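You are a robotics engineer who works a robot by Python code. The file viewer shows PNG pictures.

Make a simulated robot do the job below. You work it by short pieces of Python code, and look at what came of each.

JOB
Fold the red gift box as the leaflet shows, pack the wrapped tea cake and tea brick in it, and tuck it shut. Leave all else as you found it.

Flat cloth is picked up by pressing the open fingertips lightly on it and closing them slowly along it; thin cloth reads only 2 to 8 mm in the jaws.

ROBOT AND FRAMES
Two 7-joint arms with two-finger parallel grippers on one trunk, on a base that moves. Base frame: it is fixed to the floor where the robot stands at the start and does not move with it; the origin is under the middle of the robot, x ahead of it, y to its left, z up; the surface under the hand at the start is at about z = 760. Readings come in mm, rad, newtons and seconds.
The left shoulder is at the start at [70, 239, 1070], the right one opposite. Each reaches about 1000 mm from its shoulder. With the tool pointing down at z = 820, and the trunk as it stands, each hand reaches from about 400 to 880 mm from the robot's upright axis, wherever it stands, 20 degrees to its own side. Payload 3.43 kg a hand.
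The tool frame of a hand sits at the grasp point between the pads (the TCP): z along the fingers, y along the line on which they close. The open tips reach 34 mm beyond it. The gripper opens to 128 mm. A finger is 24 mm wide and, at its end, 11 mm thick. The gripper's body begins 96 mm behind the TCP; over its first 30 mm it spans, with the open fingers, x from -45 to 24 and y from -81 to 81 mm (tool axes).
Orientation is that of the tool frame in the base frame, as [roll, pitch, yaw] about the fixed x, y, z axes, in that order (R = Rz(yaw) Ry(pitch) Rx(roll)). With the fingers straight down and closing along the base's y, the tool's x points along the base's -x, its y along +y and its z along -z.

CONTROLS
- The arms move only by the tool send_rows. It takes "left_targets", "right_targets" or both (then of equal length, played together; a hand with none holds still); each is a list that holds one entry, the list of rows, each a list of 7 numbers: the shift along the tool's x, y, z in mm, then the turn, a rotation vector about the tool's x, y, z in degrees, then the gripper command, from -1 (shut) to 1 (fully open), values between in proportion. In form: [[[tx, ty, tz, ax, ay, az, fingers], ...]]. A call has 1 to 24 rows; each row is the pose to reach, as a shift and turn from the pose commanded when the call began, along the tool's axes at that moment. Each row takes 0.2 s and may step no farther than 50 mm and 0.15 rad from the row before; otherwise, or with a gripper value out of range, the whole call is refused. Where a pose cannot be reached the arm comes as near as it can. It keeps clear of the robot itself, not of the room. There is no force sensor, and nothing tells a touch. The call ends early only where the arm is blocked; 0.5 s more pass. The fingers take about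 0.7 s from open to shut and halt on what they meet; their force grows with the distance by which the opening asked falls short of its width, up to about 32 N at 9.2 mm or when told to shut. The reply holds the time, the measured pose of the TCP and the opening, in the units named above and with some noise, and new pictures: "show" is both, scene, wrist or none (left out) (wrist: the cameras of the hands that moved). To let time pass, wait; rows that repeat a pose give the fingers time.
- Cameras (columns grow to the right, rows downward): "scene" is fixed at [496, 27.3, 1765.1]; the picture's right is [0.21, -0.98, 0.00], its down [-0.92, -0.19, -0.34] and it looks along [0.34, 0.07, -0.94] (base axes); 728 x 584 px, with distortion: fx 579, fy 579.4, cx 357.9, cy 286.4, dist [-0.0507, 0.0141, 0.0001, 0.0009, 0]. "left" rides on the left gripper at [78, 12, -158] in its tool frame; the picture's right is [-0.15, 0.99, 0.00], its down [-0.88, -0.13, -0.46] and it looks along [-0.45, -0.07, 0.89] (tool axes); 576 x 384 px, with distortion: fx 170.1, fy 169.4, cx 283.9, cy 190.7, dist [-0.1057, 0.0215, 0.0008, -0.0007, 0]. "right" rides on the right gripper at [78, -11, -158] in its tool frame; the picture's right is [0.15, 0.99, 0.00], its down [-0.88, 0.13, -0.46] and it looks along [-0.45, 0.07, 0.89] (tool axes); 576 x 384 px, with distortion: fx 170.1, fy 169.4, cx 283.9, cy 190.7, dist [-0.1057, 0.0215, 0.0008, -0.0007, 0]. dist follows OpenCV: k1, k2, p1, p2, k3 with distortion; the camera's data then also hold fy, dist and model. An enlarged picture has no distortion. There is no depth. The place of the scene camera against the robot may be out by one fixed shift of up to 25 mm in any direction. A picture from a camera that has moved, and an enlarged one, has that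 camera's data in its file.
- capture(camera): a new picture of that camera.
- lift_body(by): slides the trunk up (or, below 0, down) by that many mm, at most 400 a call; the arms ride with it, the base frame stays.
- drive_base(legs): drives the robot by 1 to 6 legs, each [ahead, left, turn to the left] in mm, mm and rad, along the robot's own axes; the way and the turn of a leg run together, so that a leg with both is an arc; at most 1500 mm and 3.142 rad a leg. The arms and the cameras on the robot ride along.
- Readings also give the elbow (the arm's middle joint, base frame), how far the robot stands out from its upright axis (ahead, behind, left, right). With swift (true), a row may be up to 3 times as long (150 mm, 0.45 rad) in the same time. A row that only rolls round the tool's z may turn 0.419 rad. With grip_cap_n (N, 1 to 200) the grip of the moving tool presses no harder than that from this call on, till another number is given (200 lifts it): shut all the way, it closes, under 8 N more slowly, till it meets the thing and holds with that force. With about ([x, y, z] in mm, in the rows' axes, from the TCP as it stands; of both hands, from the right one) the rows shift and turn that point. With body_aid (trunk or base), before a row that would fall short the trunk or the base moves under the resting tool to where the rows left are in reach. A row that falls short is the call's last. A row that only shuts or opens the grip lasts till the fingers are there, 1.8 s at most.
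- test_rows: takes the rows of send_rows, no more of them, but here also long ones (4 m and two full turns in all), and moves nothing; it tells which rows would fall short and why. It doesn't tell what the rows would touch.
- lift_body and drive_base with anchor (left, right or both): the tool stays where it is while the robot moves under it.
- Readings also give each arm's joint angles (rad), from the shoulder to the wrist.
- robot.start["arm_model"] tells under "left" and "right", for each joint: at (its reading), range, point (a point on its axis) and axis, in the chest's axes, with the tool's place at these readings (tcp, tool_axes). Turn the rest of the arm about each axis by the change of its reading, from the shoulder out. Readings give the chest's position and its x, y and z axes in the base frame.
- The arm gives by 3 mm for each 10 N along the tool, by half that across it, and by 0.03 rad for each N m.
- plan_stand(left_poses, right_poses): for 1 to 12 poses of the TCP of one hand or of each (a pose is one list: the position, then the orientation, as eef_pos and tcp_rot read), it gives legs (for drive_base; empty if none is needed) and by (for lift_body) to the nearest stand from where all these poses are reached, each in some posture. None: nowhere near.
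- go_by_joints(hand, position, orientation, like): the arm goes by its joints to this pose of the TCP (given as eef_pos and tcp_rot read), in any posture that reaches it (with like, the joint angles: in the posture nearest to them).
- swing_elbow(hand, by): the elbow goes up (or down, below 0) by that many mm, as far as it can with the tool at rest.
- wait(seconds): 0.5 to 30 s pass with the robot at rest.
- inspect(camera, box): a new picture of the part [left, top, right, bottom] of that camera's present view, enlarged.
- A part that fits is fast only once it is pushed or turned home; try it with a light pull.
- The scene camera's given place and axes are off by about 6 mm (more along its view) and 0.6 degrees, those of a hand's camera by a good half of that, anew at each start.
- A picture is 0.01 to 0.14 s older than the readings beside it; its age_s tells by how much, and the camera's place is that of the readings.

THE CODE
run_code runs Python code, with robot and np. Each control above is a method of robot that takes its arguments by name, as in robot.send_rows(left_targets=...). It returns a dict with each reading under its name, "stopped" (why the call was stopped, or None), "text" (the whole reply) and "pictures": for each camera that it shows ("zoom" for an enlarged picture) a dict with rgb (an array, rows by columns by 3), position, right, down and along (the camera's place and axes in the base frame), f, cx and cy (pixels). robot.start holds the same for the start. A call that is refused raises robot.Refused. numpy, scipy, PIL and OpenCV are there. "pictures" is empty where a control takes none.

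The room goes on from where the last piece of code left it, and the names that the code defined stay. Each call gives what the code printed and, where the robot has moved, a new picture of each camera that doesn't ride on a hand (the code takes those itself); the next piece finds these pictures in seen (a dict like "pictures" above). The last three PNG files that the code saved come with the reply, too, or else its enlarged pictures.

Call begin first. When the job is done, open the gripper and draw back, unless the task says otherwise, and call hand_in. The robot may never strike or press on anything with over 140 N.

Request:
begin()

```text
The code runs in /workdir/runs/start0.
t: 0.0
left_eef_pos: [454.6, 538.7, 973.6]
left_tcp_rot: [-3.14, -0.001, -3.141]
left_opening: 128.2
left_joint angles: [1.312, 1.4, -0.862, 1.904, 1.681, -2.011, 0.513]
left_elbow: [170.2, 657.0, 1066.3]
right_eef_pos: [713.3, -19.6, 1006.1]
right_tcp_rot: [-3.141, -0.001, -3.141]
right_opening: 127.9
right_joint angles: [1.761, 0.133, -1.403, 1.047, -1.503, 1.829, -2.203]
right_elbow: [491.2, -265.1, 1156.0]
trunk travel left (down, up): [-550.0, 390.0]
robot x, y, heading: [2.0, 0.5, 0.002]
stands out: [767.0, 299.0, 735.0, 342.0]
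chest position: [3.7, 1.7, 1070.2]
chest axes: [[1.0, 0.0, -0.0039], [0.0, 1.0, -0.002], [0.0039, 0.002, 1.0]]
at 0 s; pictures: scene
```

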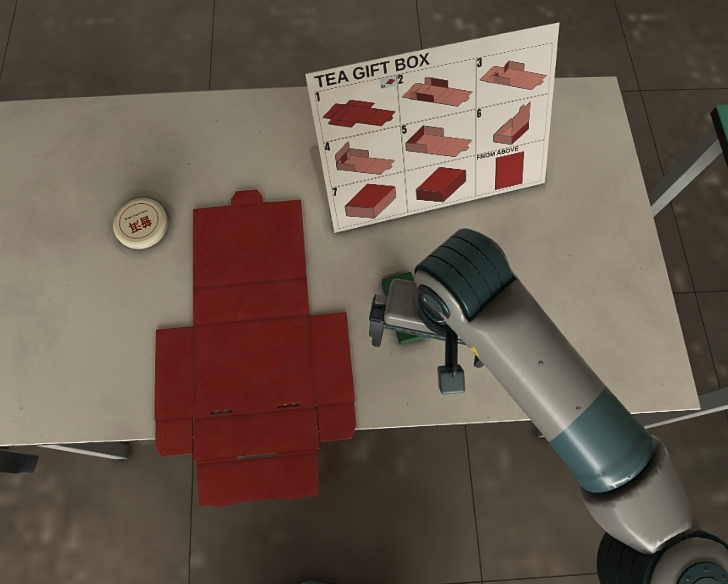

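```python
from PIL import Image
import json
def sv(p,n):
    Image.fromarray(p['rgb']).save(n)
r=robot.inspect(camera='scene',box=[300,15,570,240]); sv(r['pictures']['zoom'],'a.png')
print({k:v for k,v in r['pictures']['zoom'].items() if k!='rgb'}, r['pictures']['zoom']['rgb'].shape)
r=robot.inspect(camera='scene',box=[130,175,380,520]); sv(r['pictures']['zoom'],'b.png')
print(robot.start['arm_model'])
print(robot.start.keys())
```

```text
{'position': array([ 496. ,   27.3, 1765.1]), 'right': array([ 0.2076, -0.9782,  0.    ]), 'down': array([-0.9187, -0.1949, -0.3434]), 'along': array([ 0.3359,  0.0713, -0.9392]), 'f': 1468.1, 'cx': 165.3, 'cy': 698.7, 'age_s': 0.094} (581, 728, 3)
{'left': {'at': [1.31179, 1.40063, -0.86219, 1.90468, 1.68145, -2.01062, 0.51278], 'range': [[-1.15192, 2.96706], [-0.40143, 2.56563], [-2.56563, 2.56563], [0.03491, 2.51327], [-2.86234, 2.86234], [-2.00713, 2.00713], [-3.00197, 3.00197]], 'point': [[65.8, 161.1, 1.0], [65.8, 237.3, 1.1], [86.9, 363.9, -4.1], [165.0, 655.3, -2.0], [264.2, 636.3, 47.8], [444.0, 534.4, 146.1], [444.4, 534.6, 91.1]], 'axis': [[0.0, -1.0, -0.002], [0.2524, -0.002, 0.9676], [-0.1639, -0.9856, 0.0408], [0.429, -0.1084, -0.8968], [-0.7855, 0.4454, -0.4296], [-0.4906, -0.8713, -0.0062], [-0.0068, -0.0033, 1.0]], 'slides': [False, False, False, False, False, False, False], 'tcp': [445.6, 535.1, -89.9], 'tool_axes': [[-1.0, 0.0, -0.0068], [0.0, 1.0, 0.0033], [0.0068, 0.0033, -1.0]]}, 'right': {'at': [1.76104, 0.13352, -1.40272, 1.04667, -1.50255, 1.82911, -2.20313], 'range': [[-1.15192, 2.96706], [-0.40143, 2.56563], [-2.56563, 2.56563], [0.03491, 2.51327], [-2.86234, 2.86234], [-2.00713, 2.00713], [-3.00197, 3.00197]], 'point': [[65.8, -165.5, 0.3], [65.8, -241.6, 0.1], [190.8, -258.8, 24.7], [485.6, -266.9, 88.2],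 [572.9, -202.7, 118.6], [703.4, -24.5, 178.5], [703.7, -24.3, 123.5]], 'axis': [[0.0, -1.0, -0.002], [0.193, 0.002, -0.9812], [0.9725, -0.1334, 0.191], [-0.2121, -0.1678, 0.9627], [0.5701, 0.7789, 0.2614], [-0.8063, 0.5915, -0.0037], [0.0066, 0.0027, -1.0]], 'slides': [False, False, False, False, False, False, False], 'tcp': [704.9, -23.8, -57.5], 'tool_axes': [[-1.0, 0.0005, -0.0066], [0.0005, 1.0, 0.0027], [0.0066, 0.0027, -1.0]]}}
dict_keys(['stopped', 'text', 't', 'left_eef_pos', 'left_tcp_rot', 'left_opening', 'left_joint angles', 'left_elbow', 'right_eef_pos', 'right_tcp_rot', 'right_opening', 'right_joint angles', 'right_elbow', 'trunk travel left (down, up)', 'robot x, y, heading', 'stands out', 'chest position', 'chest axes', 'pictures', 'arm_model'])
at 0 s; pictures: a.png, b.png
```

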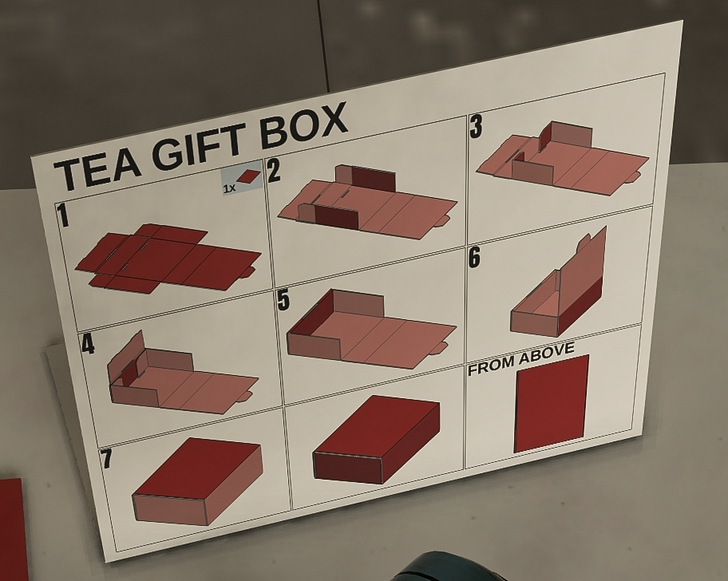

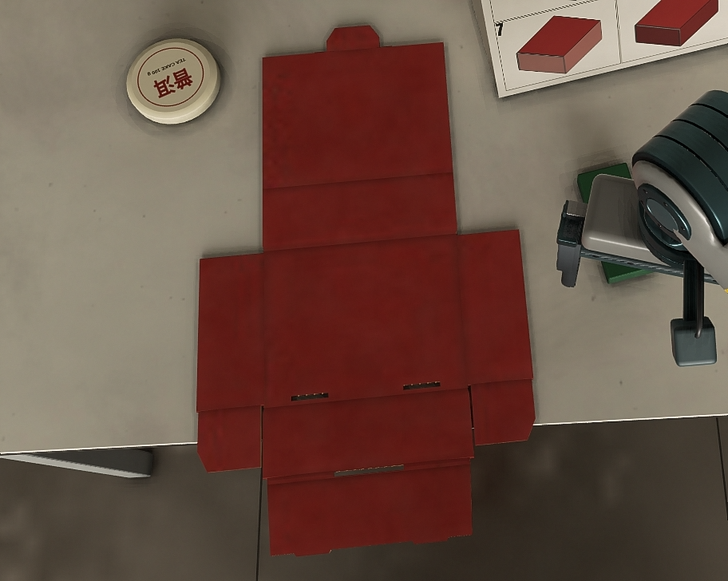

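```python
r=robot.inspect(camera='scene',box=[310,65,480,165]); sv(r['pictures']['zoom'],'a.png')
r=robot.inspect(camera='scene',box=[440,45,560,165]); sv(r['pictures']['zoom'],'b.png')
r=robot.inspect(camera='scene',box=[320,115,480,230]); sv(r['pictures']['zoom'],'c.png')
```

```text
at 0 s; pictures: a.png, b.png, c.png
```

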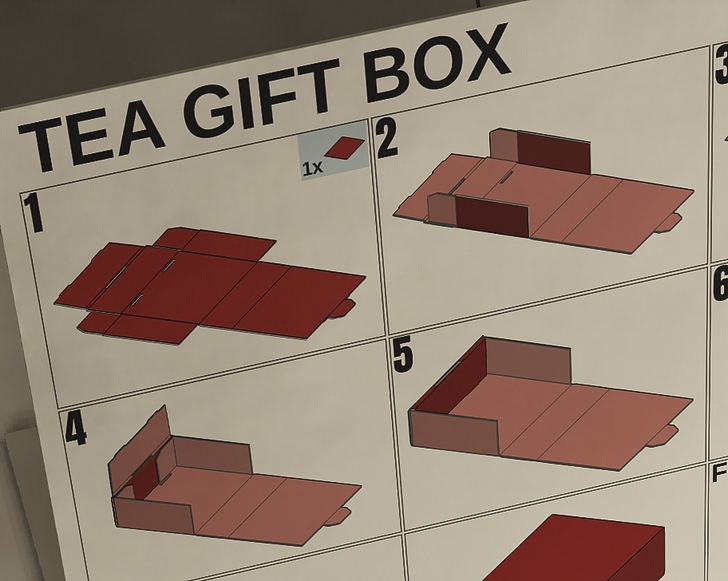

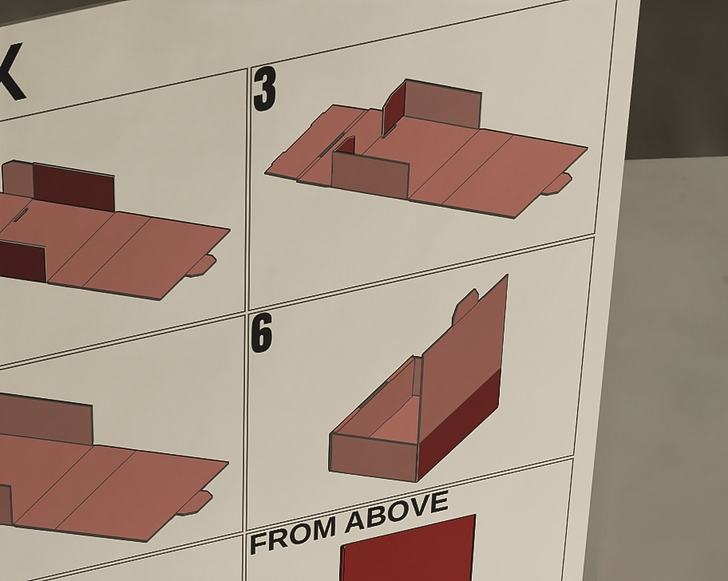

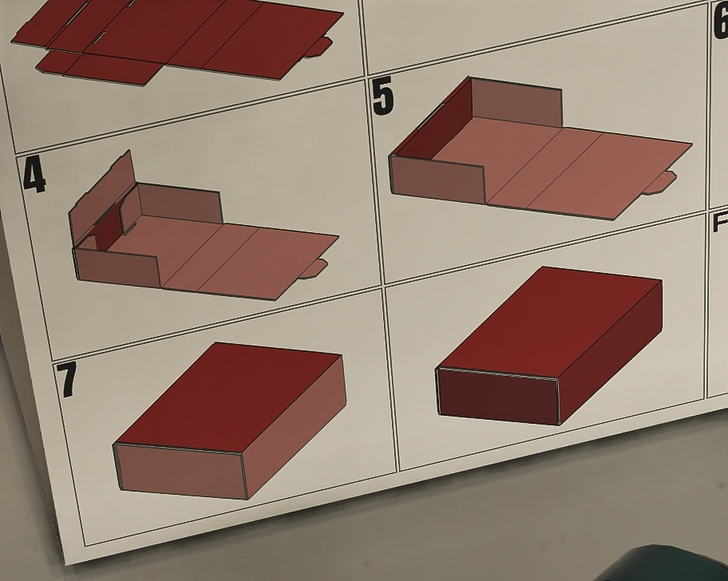

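```python
r=robot.inspect(camera='scene',box=[145,385,365,515]); sv(r['pictures']['zoom'],'a.png')
r=robot.inspect(camera='scene',box=[180,180,320,330]); sv(r['pictures']['zoom'],'b.png')
r=robot.capture(camera='right'); sv(r['pictures']['right'],'c.png')
```

```text
at 0 s; pictures: a.png, b.png, c.png
```

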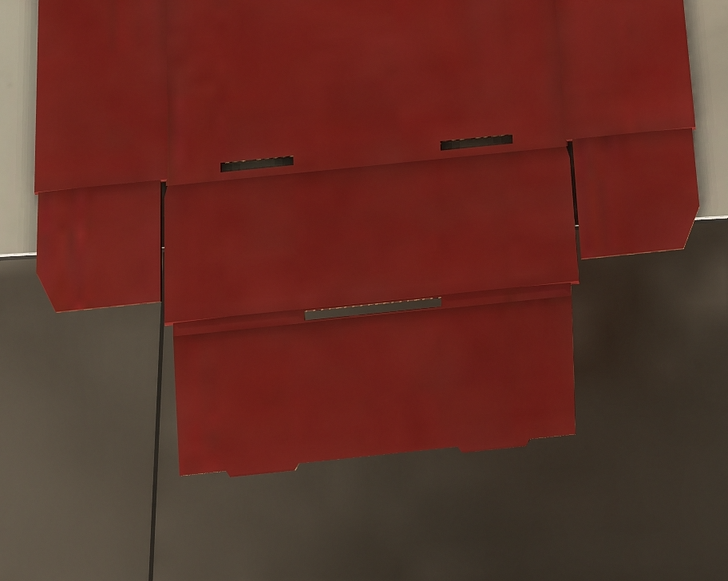

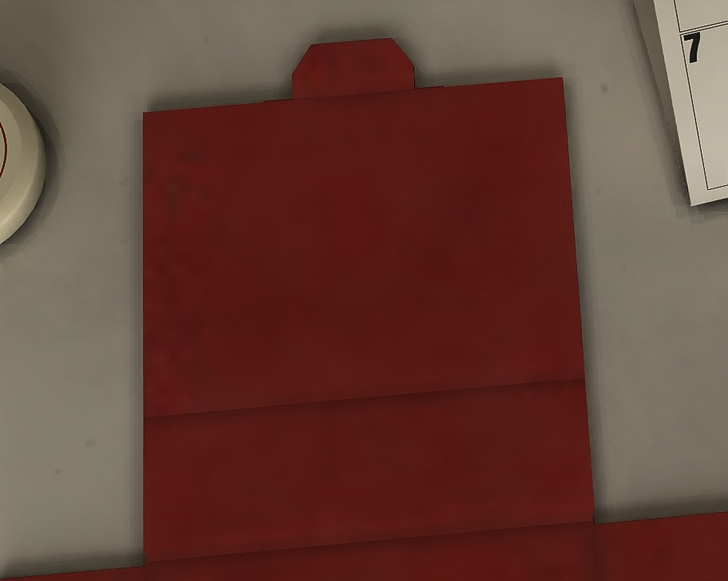

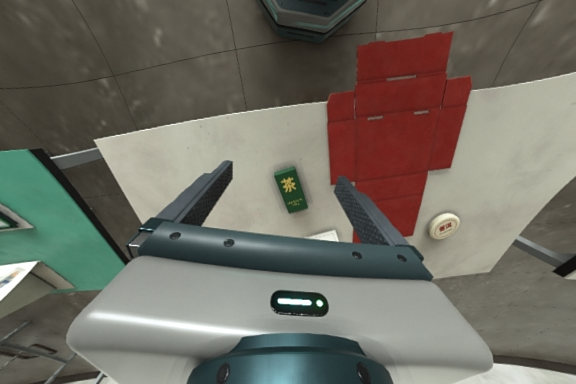

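```python
import cv2
from scipy.spatial.transform import Rotation as Rot
np.set_printoptions(precision=1,suppress=True,linewidth=150)
def cam(p): return {k:v for k,v in p.items() if k!='rgb'}
def KD(p):
    K=np.array([[p['f'],0,p['cx']],[0,p.get('fy',p['f']),p['cy']],[0,0,1.]])
    D=np.array(p.get('dist',[0,0,0,0,0]),float)
    return K,D
def ray(p,u,v):
    K,D=KD(p)
    x=cv2.undistortPointsIter(np.array([[[u,v]]],float),K,D,None,None,(cv2.TERM_CRITERIA_COUNT|cv2.TERM_CRITERIA_EPS,100,1e-9))[0,0]
    d=np.array(p['right'])*x[0]+np.array(p['down'])*x[1]+np.array(p['along'])
    return np.array(p['position'],float),d/np.linalg.norm(d)
def onz(p,u,v,z=760):
    o,d=ray(p,u,v); return o+d*(z-o[2])/d[2]
def proj(p,P):
    K,D=KD(p); P=np.atleast_2d(np.array(P,float))-np.array(p['position'])
    Q=np.stack([P@p['right'],P@p['down'],P@p['along']],1)
    return cv2.projectPoints(Q,np.zeros(3),np.zeros(3),K,D)[0][:,0]
s0=robot.start['pictures']['scene']; print(cam(s0))
z=robot.inspect(camera='scene',box=[130,175,380,520])['pictures']['zoom']
pts={'tabL':(327,38),'tab tipL':(335,27),'tab tipR':(370,25),'tabR':(380,46),'lidL':(263,57),'lidR':(443,42),'lidcL':(263,190),'lidcR':(453,173),'backL':(263,252),'backR':(457,234),'sideLb':(201,259),'sideRb':(519,229),'sideLf':(197,412),'sideRf':(532,379),'baseLf':(263,406),'baseRf':(470,386),'earL':(206,472),'earLi':(261,467),'earRi':(475,445),'earR':(529,440),'frontL':(263,478),'frontR':(473,458),'innerL':(271,555),'innerR':(471,535),'cake':(173,78)}
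for k,(u,v) in pts.items(): print(k,onz(z,u,v,762))
rc=robot.capture(camera='right')['pictures']['right']; print(cam(rc))
r=robot.inspect(camera='right',box=[260,20,480,250]); sv(r['pictures']['zoom'],'a.png'); zr=r['pictures']['zoom']
r=robot.capture(camera='left'); sv(r['pictures']['left'],'b.png')
```

```text
{'position': array([ 496. ,   27.3, 1765.1]), 'right': array([ 0.2, -1. ,  0. ]), 'down': array([-0.9, -0.2, -0.3]), 'along': array([ 0.3,  0.1, -0.9]), 'f': 579.0, 'cx': 357.9, 'cy': 286.4, 'fy': 579.4, 'dist': array([-0.1,  0. ,  0. ,  0. ,  0. ]), 'model': 'radial', 'age_s': 0.094}
tabL [985.5 385.  762. ]
tab tipL [1001.6  379.9  762. ]
tab tipR [1012.8  340.2  762. ]
tabR [988.2 321.3 762. ]
lidL [945.9 451.1 762. ]
lidR [1008.7  250.3  762. ]
lidcL [787.8 400.9 762. ]
lidcR [851.1 199.7 762. ]
backL [719.4 379.3 762. ]
backR [782.8 178.6 762. ]
sideLb [697.9 442.4 762. ]
sideRb [802.4 113.7 762. ]
sideLf [542.6 393.7 762. ]
sideRf [646.4  65.7 762. ]
baseLf [562.4 329.5 762. ]
baseRf [626.1 126.8 762. ]
earL [488.3 365.6 762. ]
earLi [504.3 313.2 762. ]
earRi [569.7 108.2 762. ]
earR [585.9  55.8 762. ]
frontL [494.6 308.  762. ]
frontR [557.  107.2 762. ]
innerL [427.4 278.6 762. ]
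innerR [485.7  92.4 762. ]
cake [898.2 544.7 762. ]
{'position': array([ 636. ,  -31.6, 1162.8]), 'right': array([-0.1,  1. , -0. ]), 'down': array([0.9, 0.1, 0.5]), 'along': array([ 0.4,  0.1, -0.9]), 'f': 170.1, 'cx': 283.9, 'cy': 190.7, 'fy': 169.4, 'dist': array([-0.1,  0. ,  0. , -0. ,  0. ]), 'model': 'radial', 'age_s': 0.092}
at 0 s; pictures: a.png, b.png
```

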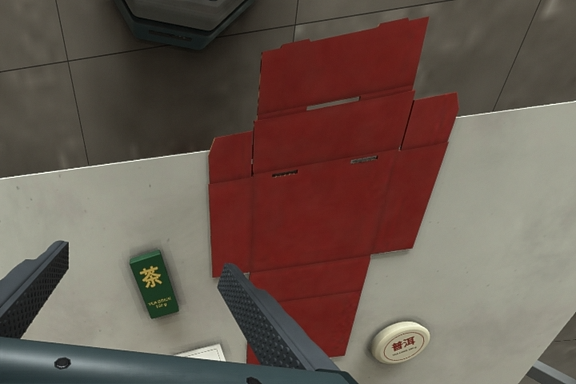

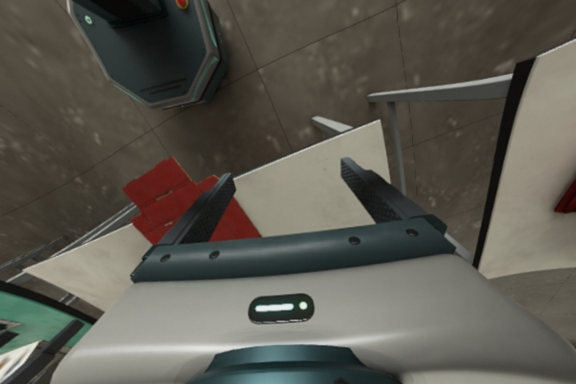

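```python
for n,(u,v) in {'edgeL':(0,444),'edgeL2':(155,439),'edgeR':(356,429),'cornerR':(699,408),'backR':(617,77),'backL':(0,101),'leafL':(334,233),'leafR':(545,183),'leafback':(311,147)}.items(): print(n,onz(s0,u,v,760))
for n,(u,v) in {'edge0':(0,177),'edge1':(208,152),'edge2':(457,117),'edge3':(575,101)}.items(): print(n,onz(zr,u,v,760))
for n,(u,v) in {'sideRb':(212,276),'sideRf':(209,184),'sideLb':(413,248),'sideLf':(448,140),'backL':(371,254),'innerL':(429,17),'innerR':(261,52),'lidL':(345,355),'earL':(457,92),'earR':(214,138),'brick':(154,284),'cake':(401,341)}.items(): print(n,onz(zr,u,v,762))
LAST=[None]
cmd={}
def Rm(rpy): return Rot.from_euler('xyz',rpy).as_matrix()
def meas(h,r=None):
    r=r or LAST[0]
    return np.array(r[h+'_eef_pos'],float),Rm(r[h+'_tcp_rot'])
def sync(h,r=None):
    p,R=meas(h,r); g=cmd[h][2] if h in cmd else 1.0
    cmd[h]=[p,R,g]
LAST[0]=robot.start
for h in('left','right'): sync(h)
print(robot.start['left_eef_pos'],robot.start['left_tcp_rot'])
print(robot.start['text'])
```

```text
edgeL [446.6 644.9 760. ]
edgeL2 [513.5 384.1 760. ]
edgeR [602.4  53.3 760. ]
cornerR [ 758.2 -524.9  760. ]
backR [1444.3 -345.   760. ]
backL [1110.6  944.9  760. ]
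leafL [952.3 170.9 760. ]
leafR [1147.  -215.1  760. ]
leafback [1130.8  259.6  760. ]
edge0 [ 690.8 -241.3  760. ]
edge1 [613.3  57.6 760. ]
edge2 [523.3 380.5 760. ]
edge3 [484.5 522.2 760. ]
sideRb [801.6 115.4 762. ]
sideRf [654.4  69.8 762. ]
sideLb [701.4 436.7 762. ]
sideLf [550.  385.1 762. ]
backL [721.7 372.6 762. ]
innerL [440.4 276.3 762. ]
innerR [498.9  93.1 762. ]
lidL [939.4 444.4 762. ]
earL [499.4 359.1 762. ]
earR [595.5  60.9 762. ]
brick [832.6  15.7 762. ]
cake [887.3 538.7 762. ]
[454.6, 538.7, 973.6] [-3.14, -0.001, -3.141]
t: 0.0
left_eef_pos: [454.6, 538.7, 973.6]
left_tcp_rot: [-3.14, -0.001, -3.141]
left_opening: 128.2
left_joint angles: [1.312, 1.4, -0.862, 1.904, 1.681, -2.011, 0.513]
left_elbow: [170.2, 657.0, 1066.3]
right_eef_pos: [713.3, -19.6, 1006.1]
right_tcp_rot: [-3.141, -0.001, -3.141]
right_opening: 127.9
right_joint angles: [1.761, 0.133, -1.403, 1.047, -1.503, 1.829, -2.203]
right_elbow: [491.2, -265.1, 1156.0]
trunk travel left (down, up): [-550.0, 390.0]
robot x, y, heading: [2.0, 0.5, 0.002]
stands out: [767.0, 299.0, 735.0, 342.0]
chest position: [3.7, 1.7, 1070.2]
chest axes: [[1.0, 0.0, -0.0039], [0.0, 1.0, -0.002], [0.0039, 0.002, 1.0]]
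at 0 s; pictures: none, as the robot has not moved
```

```python
src=r'''
from scipy.spatial.transform import Slerp
def unit(v):
    v=np.array(v,float); return v/np.linalg.norm(v)
def Rz(d): return Rot.from_euler('z',d,degrees=True).as_matrix()
def Ry(d): return Rot.from_euler('y',d,degrees=True).as_matrix()
def Rx(d): return Rot.from_euler('x',d,degrees=True).as_matrix()
def Rzy(z,y):
    z=unit(z); y=np.array(y,float); y=unit(y-z*(y@z)); return np.stack([np.cross(y,z),y,z],1)
def Rzx(z,x):
    z=unit(z); x=np.array(x,float); x=unit(x-z*(x@z)); return np.stack([x,np.cross(z,x),z],1)
def ang(Ra,Rb): return np.linalg.norm(Rot.from_matrix(Ra.T@Rb).as_rotvec())
def G(mm): return float(np.clip(mm/64.-1,-1,1))
def plan(ways,v=30,w=0.12,hold=0):
    # ways: {hand:[(p,R,g),...]} equal length, None entries keep
    cur={h:list(cmd[h]) for h in ways}; out={h:[] for h in ways}
    N=max(len(x) for x in ways.values())
    for i in range(N):
        tg={}; n=1
        for h in ways:
            t=list(ways[h][i]) if i<len(ways[h]) and ways[h][i] is not None else [None]*3
            t+= [None]*(3-len(t))
            t=[cur[h][k] if t[k] is None else t[k] for k in range(3)]
            t[0]=np.array(t[0],float); tg[h]=t
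            n=max(n,int(np.ceil(np.linalg.norm(t[0]-cur[h][0])/v-1e-6)),int(np.ceil(ang(cur[h][1],t[1])/w-1e-6)))
        for h in ways:
            a,b=cur[h],tg[h]; rv=Rot.from_matrix(a[1].T@b[1]).as_rotvec()
            for k in range(1,n+1):
                s=k/n
                out[h].append([a[0]+(b[0]-a[0])*s,a[1]@Rot.from_rotvec(rv*s).as_matrix(),a[2]+(b[2]-a[2])*s])
            cur[h]=b
    for h in ways: out[h]+= [out[h][-1]]*hold
    return out
def torows(h,ps):
    p0,R0,_=cmd[h]
    return [[float(x) for x in list(R0.T@(p-p0))+list(np.degrees(Rot.from_matrix(R0.T@R).as_rotvec()))+[np.clip(g,-1,1)]] for p,R,g in ps]
def mv(left=None,right=None,v=30,w=0.12,hold=0,quiet=False,**kw):
    ways={}
    for h,x in(('left',left),('right',right)):
        if x is not None: ways[h]=x if isinstance(x,list) else [x]
    out=plan(ways,v,w,hold); N=len(next(iter(out.values())))
    for i in range(0,N,22):
        a={h+'_targets':[torows(h,out[h][i:i+22])] for h in out}
        r=robot.send_rows(**a,**kw); LAST[0]=r
        if r['stopped']:
            print('STOPPED',r['stopped']); print(r['text'])
            for h in out:
                g=out[h][min(N-1,i+21)][2]; sync(h); cmd[h][2]=g
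            raise RuntimeError('stopped')
        for h in out: cmd[h]=list(out[h][min(N-1,i+21)])
        bad=[h for h in out if np.linalg.norm(meas(h)[0]-cmd[h][0])>12]
        if bad:
            print('FAR',r['text']); raise RuntimeError('far from command')
    if not quiet:
        for h in out: rep(h)
    return r
def rep(h):
    p,R=meas(h); r=LAST[0]
    print(h,'t=%.0f'%r['t'],'box',toB(p),'err(box)',BR.T@(p-cmd[h][0]),'aerr %.1f'%np.degrees(ang(R,cmd[h][1])),'open',r[h+'_opening'],'q',np.array(r[h+'_joint angles']))
def tst(left=None,right=None):
    a={}
    for h,x in(('left',left),('right',right)):
        if x is not None:
            x=x if isinstance(x,list) else [x]
            a[h+'_targets']=[torows(h,[(t[0],t[1],cmd[h][2]) for t in x])]
    r=robot.test_rows(**a); print(r['text']); return r
def rpy(R): return [float(x) for x in Rot.from_matrix(R).as_euler('xyz')]
def gj(h,p,R,like=None):
    kw={} if like is None else {'like':[float(x) for x in like]}
    r=robot.go_by_joints(hand=h,position=[float(x) for x in p],orientation=rpy(R),**kw); LAST[0]=r
    if r['stopped']: print('STOPPED',r['text'])
    sync(h); rep(h); return r
def toB(p): return BR.T@(np.array(p,float)-BO)
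def W(x,y=None,z=None):
    p=np.array(x,float) if y is None else np.array([x,y,z],float)
    return BO+BR@p
def WR(R): return BR@R
def snap(c,n=None,box=None):
    if box is None: p=robot.capture(camera=c)['pictures'][c]
    else: p=robot.inspect(camera=c,box=box)['pictures']['zoom']
    if n: sv(p,n)
    return p
'''
exec(src); open('lib.py','w').write(src)
BO=np.array([674,253,760.]); BR=Rz(17.4)
r=robot.drive_base(legs=[[55,60,0.303]]); LAST[0]=r; print(r['text'])
for h in('left','right'): sync(h)
print(cam(r['pictures']['scene']))
```

```text
t: 1.8
left_eef_pos: [313.7, 720.9, 972.1]
left_tcp_rot: [-3.138, -0.004, -2.834]
left_opening: 128.2
left_joint angles: [1.311, 1.4, -0.862, 1.902, 1.682, -2.011, 0.511]
left_elbow: [5.5, 746.6, 1066.1]
right_eef_pos: [730.1, 266.4, 1006.2]
right_tcp_rot: [-3.138, -0.004, -2.835]
right_opening: 127.9
right_joint angles: [1.761, 0.133, -1.403, 1.045, -1.503, 1.831, -2.204]
right_elbow: [589.5, -32.8, 1157.1]
trunk travel left (down, up): [-550.0, 390.0]
robot x, y, heading: [46.7, 69.5, 0.304]
stands out: [768.0, 299.0, 735.0, 341.0]
chest position: [47.8, 73.7, 1070.3]
chest axes: [[0.9532, 0.3023, -0.0041], [-0.3023, 0.9532, -0.0027], [0.003, 0.0038, 1.0]]
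{'position': array([ 496. ,   27.3, 1765.1]), 'right': array([ 0.2, -1. ,  0. ]), 'down': array([-0.9, -0.2, -0.3]), 'along': array([ 0.3,  0.1, -0.9]), 'f': 579.0, 'cx': 357.9, 'cy': 286.4, 'fy': 579.4, 'dist': array([-0.1,  0. ,  0. ,  0. ,  0. ]), 'model': 'radial', 'age_s': 0.078}
at 2 s; pictures: scene
```

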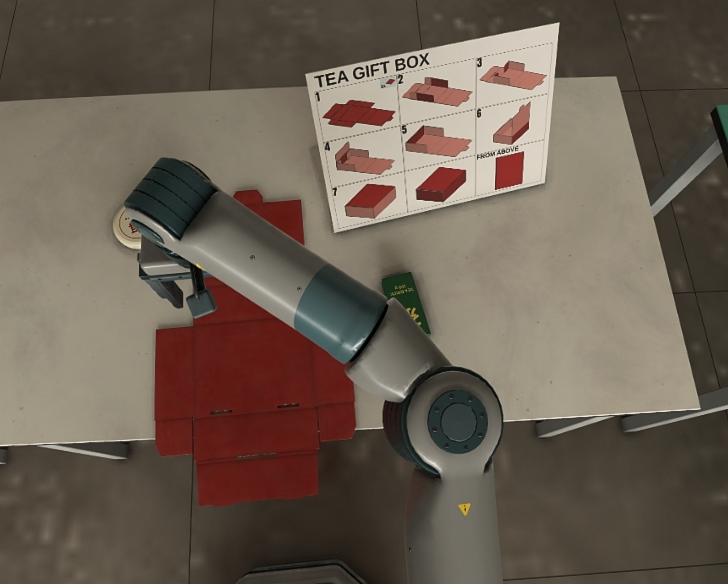

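```python
RD=Rzy([0,0,-1],[0,1,0])  # box frame: down, closing along y, camera on robot's side
views={}
views['r1']=snap('right','a.png',[130,0,430,200])
mv(right=(W(0,-200,200),WR(RD),1))
views['r2']=snap('right','b.png',[230,10,560,230])
tst(left=(W(0,200,200),WR(RD)))
mv(left=(W(0,200,200),WR(RD),1))
views['l1']=snap('left','c.png',[20,10,350,230])
```

```text
right t=4 box [  -0.9 -203.   200.7] err(box) [-0.9 -3.   0.7] aerr 0.1 open 127.9 q [ 1.7  0.6 -1.5  1.6 -1.5  1.8 -2.2]
every row is in reach
left t=8 box [ -1.  197.8 202.6] err(box) [-1.  -2.2  2.6] aerr 0.2 open 128.2 q [ 1.7  0.6 -1.5  1.6  1.7 -1.8  1. ]
at 8 s; pictures: scene, a.png, b.png, c.png
```

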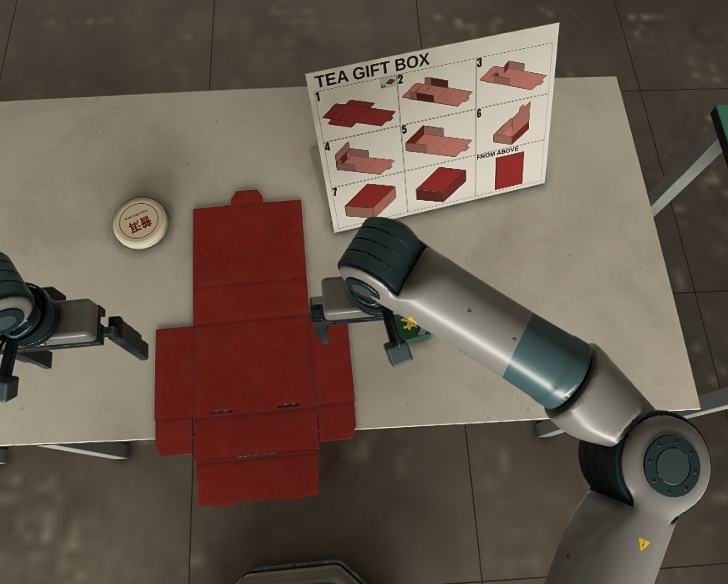

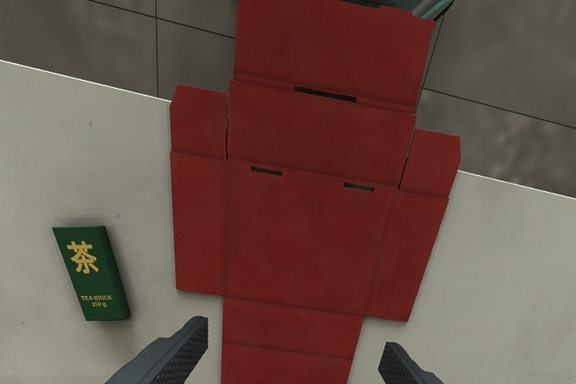

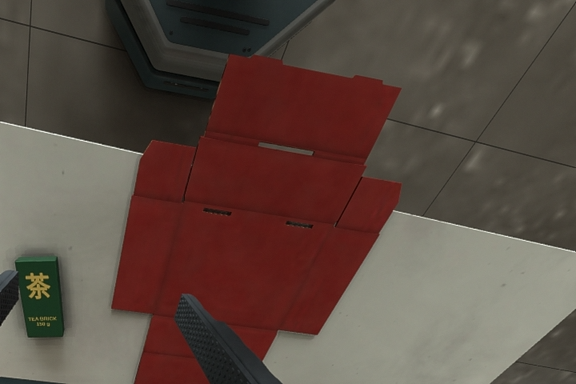

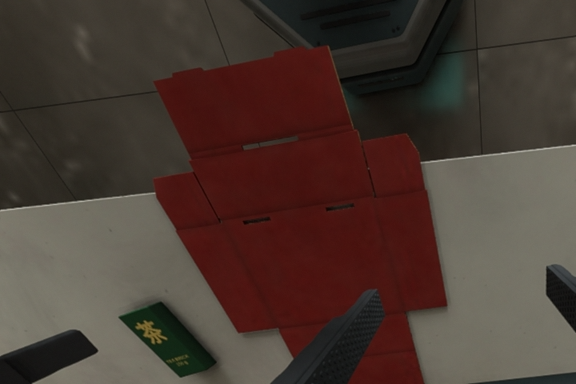

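```python
def tri(obs):
    A=np.zeros((3,3));b=np.zeros(3);L=[]
    for p,u,v in obs:
        o,d=ray(p,u,v); M=np.eye(3)-np.outer(d,d); A+=M;b+=M@o;L.append((M,o))
    X=np.linalg.solve(A,b); return X,np.array([np.linalg.norm(M@(X-o)) for M,o in L])
V=views
O={'sideRb':[(V['r1'],177,290),(V['r2'],112,309),(V['l1'],239,333),(zr,212,276)],
'sideLb':[(V['r1'],407,321),(V['r2'],318,334),(V['l1'],447,306),(zr,413,248)],
'backR':[(V['r1'],223,296),(V['r2'],151,314),(V['l1'],279,328)],
'backL':[(V['r1'],364,317),(V['r2'],278,330),(V['l1'],407,311),(zr,371,254)],
'sideRf':[(V['r1'],171,151),(V['r2'],132,196),(V['l1'],177,230),(zr,209,184)],
'sideLf':[(V['r1'],449,197),(V['r2'],380,232),(V['l1'],426,191),(zr,448,140)],
'innerL':[(V['r1'],434,19),(V['r2'],401,88),(V['l1'],329,46),(zr,429,17)],
'innerR':[(V['r2'],229,55),(V['l1'],154,81),(zr,261,52)],
'earRtip':[(V['r1'],177,85),(V['r2'],150,141),(V['l1'],155,179),(zr,214,138)],
'earLtip':[(V['r1'],459,136),(V['r2'],401,183),(V['l1'],407,134),(zr,457,92)],
'slotR':[(V['r1'],266.5,171),(V['r2'],217.5,212),(V['l1'],256.5,220.5),(zr,285,174)],
'slotL':[(V['r1'],359,186),(V['r2'],299.5,225),(V['l1'],340,208),(zr,364,159.5)],
'slotT':[(V['r1'],325.5,95),(V['r2'],285.5,149.5),(V['l1'],270.5,143),(zr,333,104)]}
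for k,o in O.items():
    X,e=tri(o); print(k,toB(X),e)
for h in('left','right'): 
    r=robot.wait(seconds=0.5); LAST[0]=r; rep(h)
```

```text
sideRb [  84.1 -167.6   -0.7] [3.6 2.  3.3 2.2]
sideLb [ 81.8 169.5  -0.4] [1.7 1.7 0.8 0.5]
backR [  85.8 -103.8   -4.3] [1.6 1.  2.6]
backL [ 85.2 106.1  -5.1] [2.4 1.1 1.5 0.4]
sideRf [ -74.4 -168.4   -2.3] [2.1 1.6 5.  1.4]
sideLf [-78.  169.5  -3.3] [1.4 1.8 0.8 0.6]
innerL [-219.8   96.8   -3.5] [3.  0.9 3.3 2.6]
innerR [-219.1  -96.6   -4.1] [1.5 4.2 2.9]
earRtip [-134.  -159.3   -4.2] [2.6 1.1 4.8 1.8]
earLtip [-136.6  158.8   -3.7] [2.6 1.  2.3 1.6]
slotR [-71.3 -56.3  -0.3] [1.9 0.8 4.  1.8]
slotL [-72.1  56.3  -1.2] [1.3 1.4 2.  1. ]
slotT [-149.    -0.    -3.1] [2.1 0.9 4.  1.9]
left t=9 box [ -1.  197.9 202.7] err(box) [-1.  -2.1  2.7] aerr 0.2 open 128.2 q [ 1.7  0.6 -1.5  1.6  1.7 -1.8  1. ]
right t=9 box [  -1.3 -202.   200.2] err(box) [-1.3 -2.   0.2] aerr 0.1 open 127.9 q [ 1.7  0.6 -1.5  1.6 -1.4  1.8 -2.2]
at 9 s; pictures: scene
```

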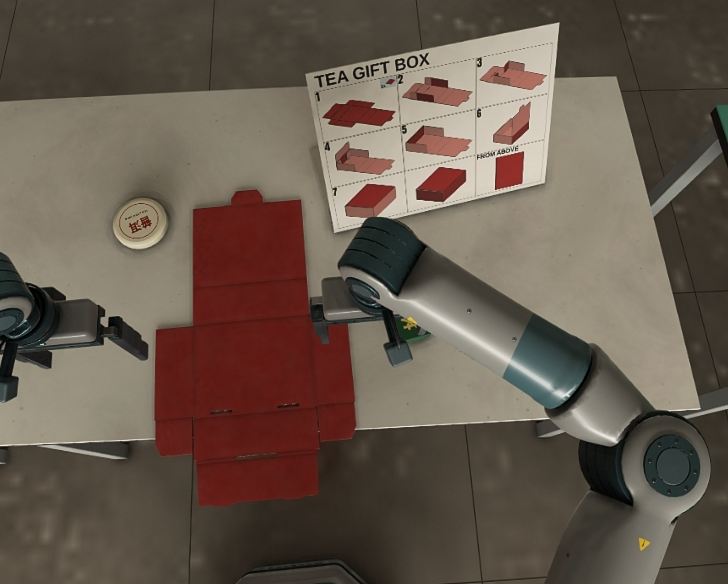

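```python
for p,u,v in [(V['r1'],0,61),(V['r1'],171,100),(V['r1'],460,171),(V['r1'],575,198),(V['l1'],0,210),(V['l1'],157,193),(V['l1'],421,162),(V['l1'],575,144)]:
    print(toB(onz(p,u,v,755)))
for h in('left','right'): sync(h)
mv(right=[(W(0,-40,150),WR(RD),-1),(W(0,-40,50),None,-1)])
for z in [44,40,37,34,32,30,28,26]:
    mv(right=(W(0,-40,z),),quiet=True); p=toB(meas('right')[0]); print(z,p,LAST[0]['right_opening'])
    if p[2]-z>2.5: break
snap('right','a.png');
```

```text
[-123.4 -344.    -5. ]
[-118.7 -168.    -5. ]
[-104.8  171.4   -5. ]
[-99.8 323.6  -5. ]
[-135.5 -382.    -5. ]
[-124.3 -167.3   -5. ]
[-109.1  170.    -5. ]
[-100.8  353.1   -5. ]
right t=12 box [ -0.3 -38.   49.7] err(box) [-0.3  2.  -0.3] aerr 0.2 open 0.0 q [ 1.5  0.3 -1.6  1.5 -1.6  1.6 -2. ]
44 [  2.  -38.   45.2] 0.0
40 [  1.2 -38.7  39.9] 0.0
37 [  0.5 -38.7  36.8] 0.0
34 [  0.6 -38.6  36.7] 0.0
at 15 s; pictures: scene, a.png
```

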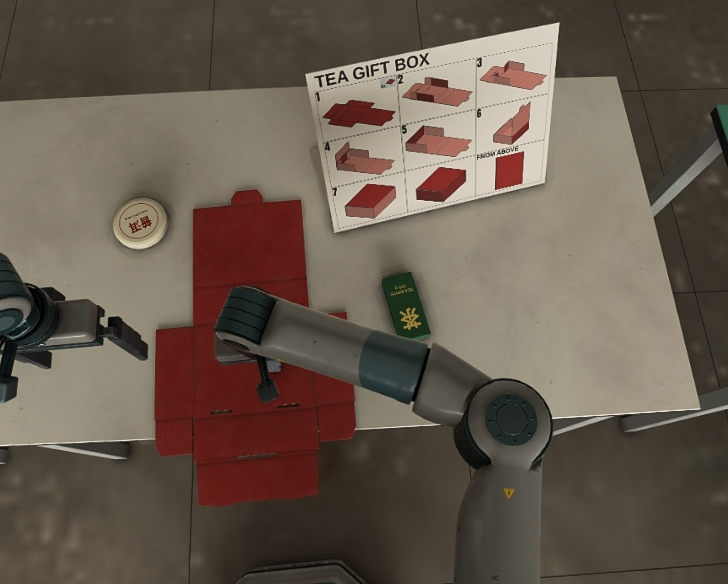

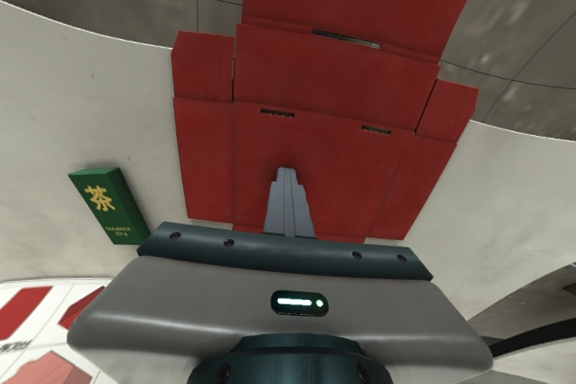

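```python
CV={'left':[],'right':[]}
def zoombox(h,pts,m=10,full=None):
    p=full or snap(h); uv=proj(p,np.array([W(q) for q in pts]))
    b=[max(0,uv[:,0].min()-m),max(0,uv[:,1].min()-m),min(p['rgb'].shape[1],uv[:,0].max()+m),min(p['rgb'].shape[0],uv[:,1].max()+m)]
    return [int(x) for x in b]
def calview(h):
    robot.wait(seconds=0.5)
    f=snap(h); b=zoombox(h,[(-140,-170,0),(-140,170,0),(90,-170,0),(90,170,0),(200,-110,0),(200,110,0)],full=f)
    z=snap(h,box=b); r=robot.wait(seconds=0.5); LAST[0]=r
    CV[h].append((z,meas(h),f))
mv(right=(W(0,-40,120),))
mv(left=(W(0,330,220),WR(RD),-1))
for p,R in [((60,-20,130),RD),((120,-20,200),Ry(-15)@RD),((40,-120,120),Rz(35)@Ry(-15)@RD),((60,60,140),Rz(-30)@Ry(-10)@RD),((-40,0,130),Ry(-35)@RD),((0,-170,130),Rx(25)@Ry(-20)@RD)]:
    mv(right=(W(p),WR(R)),v=45); calview('right')
mv(right=(W(-20,-330,220),WR(RD)),v=45)
for p,R in [((60,20,130),RD),((120,20,200),Ry(-15)@RD),((40,120,120),Rz(-35)@Ry(-15)@RD),((60,-60,140),Rz(30)@Ry(-10)@RD),((-40,0,130),Ry(-35)@RD),((0,170,130),Rx(-25)@Ry(-20)@RD)]:
    mv(left=(W(p),WR(R)),v=45); calview('left')
def mont(ims,n,cols=3,sz=(576,384)):
    rows=(len(ims)+cols-1)//cols; M=Image.new('RGB',(sz[0]*cols,sz[1]*rows))
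    for i,im in enumerate(ims):
        im=im['rgb'] if isinstance(im,dict) else im
        I=Image.fromarray(im); I.thumbnail(sz); M.paste(I,((i%cols)*sz[0],(i//cols)*sz[1]))
    M.save(n)
mont([c[0] for c in CV['right']],'a.png'); mont([c[0] for c in CV['left']],'b.png')
```

```text
right t=16 box [  0.1 -39.  120.4] err(box) [0.1 1.  0.4] aerr 0.4 open 0.0 q [ 1.6  0.3 -1.5  1.5 -1.5  1.6 -2. ]
left t=18 box [ -1.7 332.6 217.4] err(box) [-1.7  2.6 -2.6] aerr 0.3 open 0.2 q [ 1.8  0.8 -1.5  1.5  1.7 -1.8  0.8]
right t=19 box [ 61.8 -20.  129.9] err(box) [ 1.8  0.  -0.1] aerr 0.3 open 0.0 q [ 1.6  0.2 -1.5  1.2 -1.5  1.6 -2.2]
right t=21 box [121.8 -19.3 201.1] err(box) [1.8 0.7 1.1] aerr 0.1 open 0.0 q [ 1.7  0.2 -1.5  1.1 -1.7  1.5 -2.2]
right t=24 box [  41.2 -122.7  118.9] err(box) [ 1.2 -2.7 -1.1] aerr 0.2 open 0.0 q [ 1.6  0.6 -1.5  1.6 -1.6  1.4 -2.7]
right t=27 box [ 61.5  58.8 140.2] err(box) [ 1.5 -1.2  0.2] aerr 0.1 open 0.0 q [ 1.7  0.  -1.6  1.1 -1.7  1.6 -1.5]
right t=31 box [-40.6   0.8 127.5] err(box) [-0.6  0.8 -2.5] aerr 0.5 open 0.0 q [ 1.7  0.3 -1.7  2.  -2.1  1.5 -1.4]
right t=33 box [   0.2 -170.6  129.5] err(box) [ 0.2 -0.6 -0.5] aerr 0.4 open 0.0 q [ 1.6  0.9 -1.5  1.9 -1.7  1.1 -2. ]
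right t=37 box [ -21.1 -331.4  220.6] err(box) [-1.1 -1.4  0.6] aerr 0.3 open 0.0 q [ 1.9  0.9 -1.6  1.6 -1.4  1.7 -2.4]
left t=39 box [ 59.5  20.9 127.5] err(box) [-0.5  0.9 -2.5] aerr 0.2 open 0.2 q [ 1.6  0.1 -1.5  1.1  1.6 -1.7  1. ]
left t=42 box [118.7  21.5 198.7] err(box) [-1.3  1.5 -1.3] aerr 0.1 open 0.2 q [ 1.7  0.1 -1.5  1.1  1.4 -1.6  1. ]
left t=44 box [ 40.  120.7 118.4] err(box) [ 0.   0.7 -1.6] aerr 0.2 open 0.2 q [ 1.6  0.5 -1.5  1.6  1.5 -1.4  0.5]
left t=48 box [ 60.6 -58.6 138.9] err(box) [ 0.6  1.4 -1.1] aerr 0.1 open 0.2 q [ 1.6 -0.  -1.5  1.1  1.4 -1.6  1.6]
left t=51 box [-41.    0.2 129.2] err(box) [-1.   0.2 -0.8] aerr 0.1 open 0.2 q [ 1.7  0.3 -1.7  2.   1.  -1.6  1.7]
left t=53 box [  0.1 171.9 129.7] err(box) [ 0.1  1.9 -0.3] aerr 0.1 open 0.2 q [ 1.6  0.8 -1.5  1.9  1.4 -1.1  1.2]
at 54 s; pictures: scene, a.png, b.png
```

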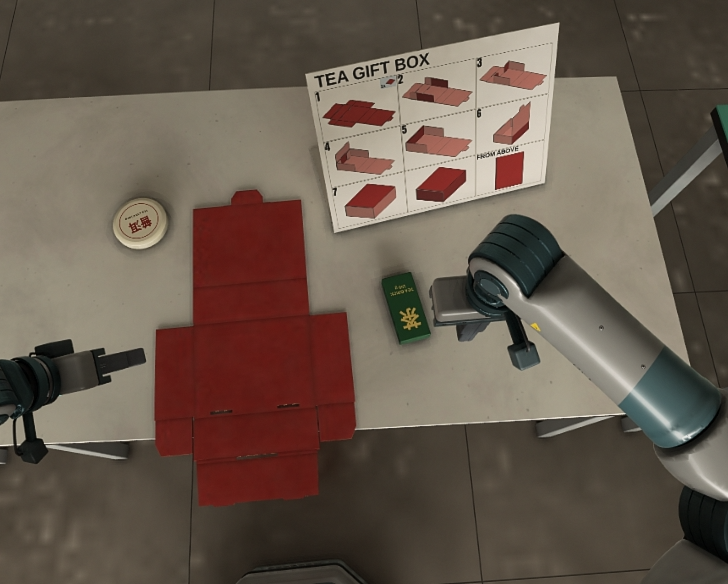

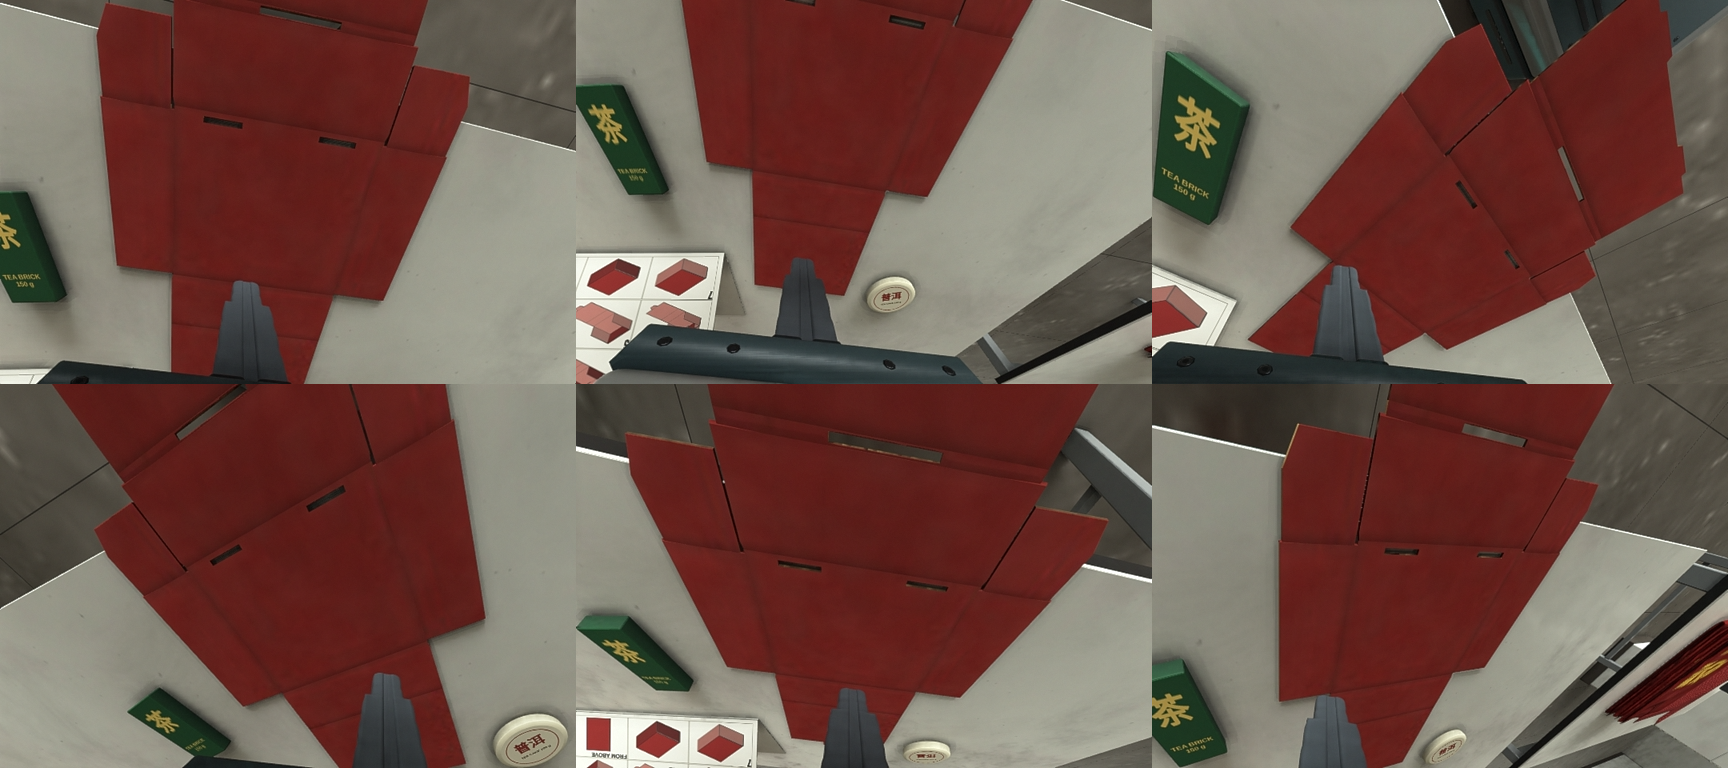

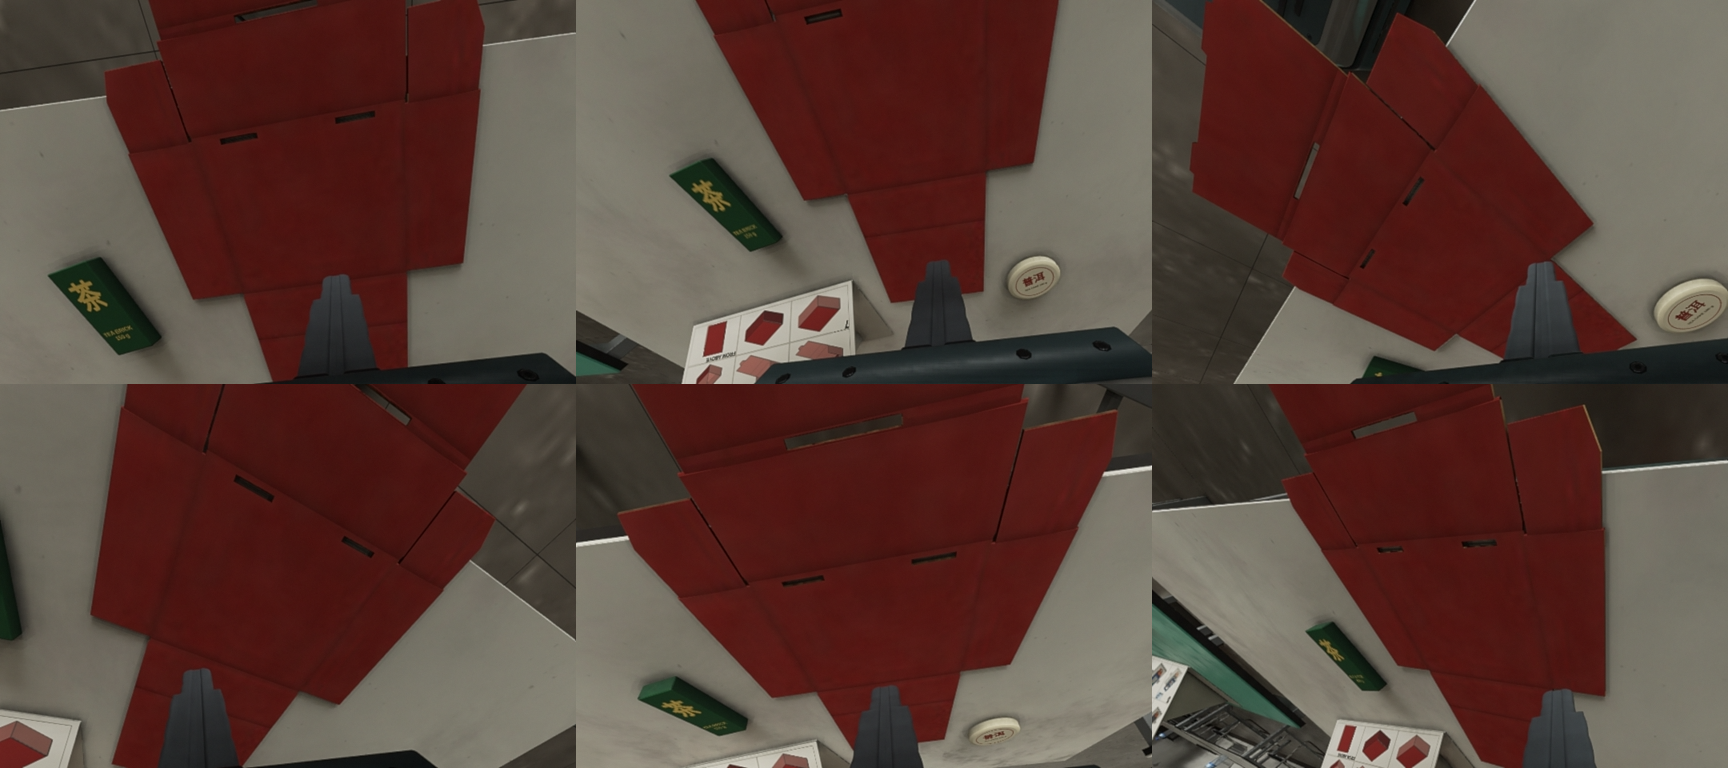

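```python
from scipy.optimize import least_squares
MR=[{'sRb':(117,265),'sLb':(384,300),'bR':(171,273),'bL':(332,295),'sRf':(101,96),'sLf':(446,156),'slR':(223,122.5),'slL':(337,142.5),'eR':(105,4),'eL':(469,76),'gR':(173,106),'gL':(386,145)},
{'sRb':(707,162),'sLb':(927,197),'bR':(752,170),'bL':(886,192),'sLf':(1012,39),'slL':(907,22.5),'lR':(755,285),'lL':(844,295)},
{'sRb':(1291,228),'sLb':(1446,349),'bR':(1332,262),'bL':(1425,334),'sRf':(1403,93),'slR':(1466,194),'slL':(1512,259),'eR':(1481,24),'lR':(1249,341),'gR':(1448,154)},
{'sRb':(244,706),'sLb':(485,618),'bR':(281,694),'bL':(429,640),'sRf':(144,596),'sLf':(454,420),'slR':(226,555),'slL':(326,499),'eR':(95,530),'gR':(186,570),'gL':(374,463)},
{'sRb':(727,667),'sLb':(961,697),'bR':(776,673),'bL':(917,692),'sRf':(663,541),'sLf':(1050,600),'slR':(800,566),'slL':(927,586),'eR':(627,434),'eL':(1108,520),'gR':(742,551),'gL':(983,588),'lR':(790,741)},
{'sRb':(1280,701),'sLb':(1485,667),'bL':(1453,673),'sRf':(1279,541),'sLf':(1559,552),'slR':(1402,552),'slL':(1490,555),'eR':(1299,425),'eL':(1598,485),'gR':(1357,544)}]
ML=[{'sRb':(194,299),'sLb':(463,263),'bR':(244,294),'bL':(408,271),'sRf':(129,154),'sLf':(480,89),'slR':(239,138.5),'slL':(355,118),'eR':(105,72),'gR':(190,141),'gL':(407,101)},
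{'sRb':(805,200),'sLb':(1033,163),'bR':(848,194),'bL':(986,171),'sRf':(714,35),'slR':(823.5,16.5),'lR':(891,302),'lL':(984,291)},
{'sRb':(1435,350),'sLb':(1594,224),'bR':(1457,336),'bL':(1552,259),'sLf':(1479,85),'slR':(1368,259),'slL':(1413,191),'eL':(1397,13),'lL':(1637,341),'gL':(1435,150)},
{'sRb':(91,614),'sLb':(339,704),'bR':(147,637),'bL':(300,692),'sRf':(122,406),'sLf':(443,589),'slR':(254,489),'slL':(358,547),'eL':(495,517),'gR':(206,451),'gL':(400,563)},
{'sRb':(772,697),'sLb':(1010,664),'bR':(816,692),'bL':(961,672),'sRf':(680,598),'sLf':(1078,527),'slR':(803,580.5),'slL':(934,558),'eR':(619,514),'eL':(1116,412),'gR':(748,584),'gL':(995,541),'lL':(946,739)},
{'sRb':(1399,665),'sLb':(1606,696),'bR':(1430,670),'sRf':(1324,550),'sLf':(1604,529),'slR':(1390,550),'slL':(1479,544),'eR':(1282,480),'eL':(1584,406),'gL':(1525,532)}]
obs=[]
for h,M in(('right',MR),('left',ML)):
    for i,d in enumerate(M):
        for k,(u,v) in d.items(): obs.append((h,i,k,u-576*(i%3),v-384*(i//3)))
names=sorted({o[2] for o in obs})
def fixcam(p,c):
    Rc=np.stack([p['right'],p['down'],p['along']],1); q=dict(p)
    q['position']=np.array(p['position'])+Rc@c[:3]
    R2=Rc@Rot.from_rotvec(c[3:]/1000).as_matrix(); q['right'],q['down'],q['along']=R2.T
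    return q
X0=np.array([tri([(CV[h][i][0],u,v) for h,i,k,u,v in obs if k==n])[0] for n in names])
def res(x):
    c={'right':x[:6],'left':x[6:12]}; X=x[12:].reshape(-1,3); out=[]
    cams={(h,i):fixcam(CV[h][i][0],c[h]) for h in c for i in range(6)}
    for h,i,k,u,v in obs: out+=list(proj(cams[h,i],X[names.index(k)])[0]-[u,v])
    out+=list(x[:3]/4)+list(x[3:6]/7)+list(x[6:9]/4)+list(x[9:12]/7)
    for k in('slR','slL','gR','gL','bR','bL'): out.append((X[names.index(k),2]-762.5)/0.7)
    return np.array(out)
S=least_squares(res,np.r_[np.zeros(12),X0.ravel()],loss='soft_l1')
print(S.x[:6],S.x[6:12],np.sqrt(np.mean(S.fun**2)))
for n,X in zip(names,S.x[12:].reshape(-1,3)): print(n,toB(X))
CC={'right':S.x[:6].copy(),'left':S.x[6:12].copy()}
for h in CV:
  for z,(p,R),f in CV[h]: print(R.T@(z['position']-p),R.T@(f['position']-p),z['f'])
```

```text
[-2.1 -0.2 -1.4 -0.6  0.3  2.2] [-4.   0.9  4.2 -3.5  4.3 -9.8] 0.8272676796809383
bL [ 85.5 102.1   2.2]
bR [  87.  -103.8    2.3]
eL [-134.2  153.8    1.8]
eR [-131.5 -158.9    1.8]
gL [-75.8 101.5   2.1]
gR [ -74.3 -105.1    2.5]
lL [313.7 104.5   4.4]
lR [ 310.1 -100.8    8.5]
sLb [ 83.8 167.8   0.8]
sLf [-75.3 165.7   0.7]
sRb [  85.8 -168.7    1.9]
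sRf [ -72.2 -169.8    1.7]
slL [-70.3  53.7   2.1]
slR [-69.4 -58.3   2.3]
[  77.6    9.8 -158.9] [  77.6    9.8 -158.9] 240.3
[  77.3   11.6 -158.6] [  77.3   11.6 -158.6] 205.4
[  76.9   11.6 -160.3] [  76.9   11.6 -160.3] 231.6
[  76.5   11.1 -158.1] [  76.5   11.1 -158.1] 250.9
[  76.8   12.2 -157.3] [  76.8   12.2 -157.3] 243.8
[  78.3   11.7 -157.7] [  78.3   11.7 -157.7] 269.0
[  77.8  -10.6 -158.2] [  77.8  -10.6 -158.2] 242.3
[  79.2  -11.4 -157. ] [  79.2  -11.4 -157. ] 200.9
[  78.2  -11.6 -157.8] [  78.2  -11.6 -157.8] 231.1
[  78.8  -11.2 -157.4] [  78.8  -11.2 -157.4] 250.6
[  77.5  -12.4 -157.9] [  77.5  -12.4 -157.9] 241.9
[  76.7  -11.7 -157.7] [  76.7  -11.7 -157.7] 269.3
at 54 s; pictures: none, as the robot has not moved
```

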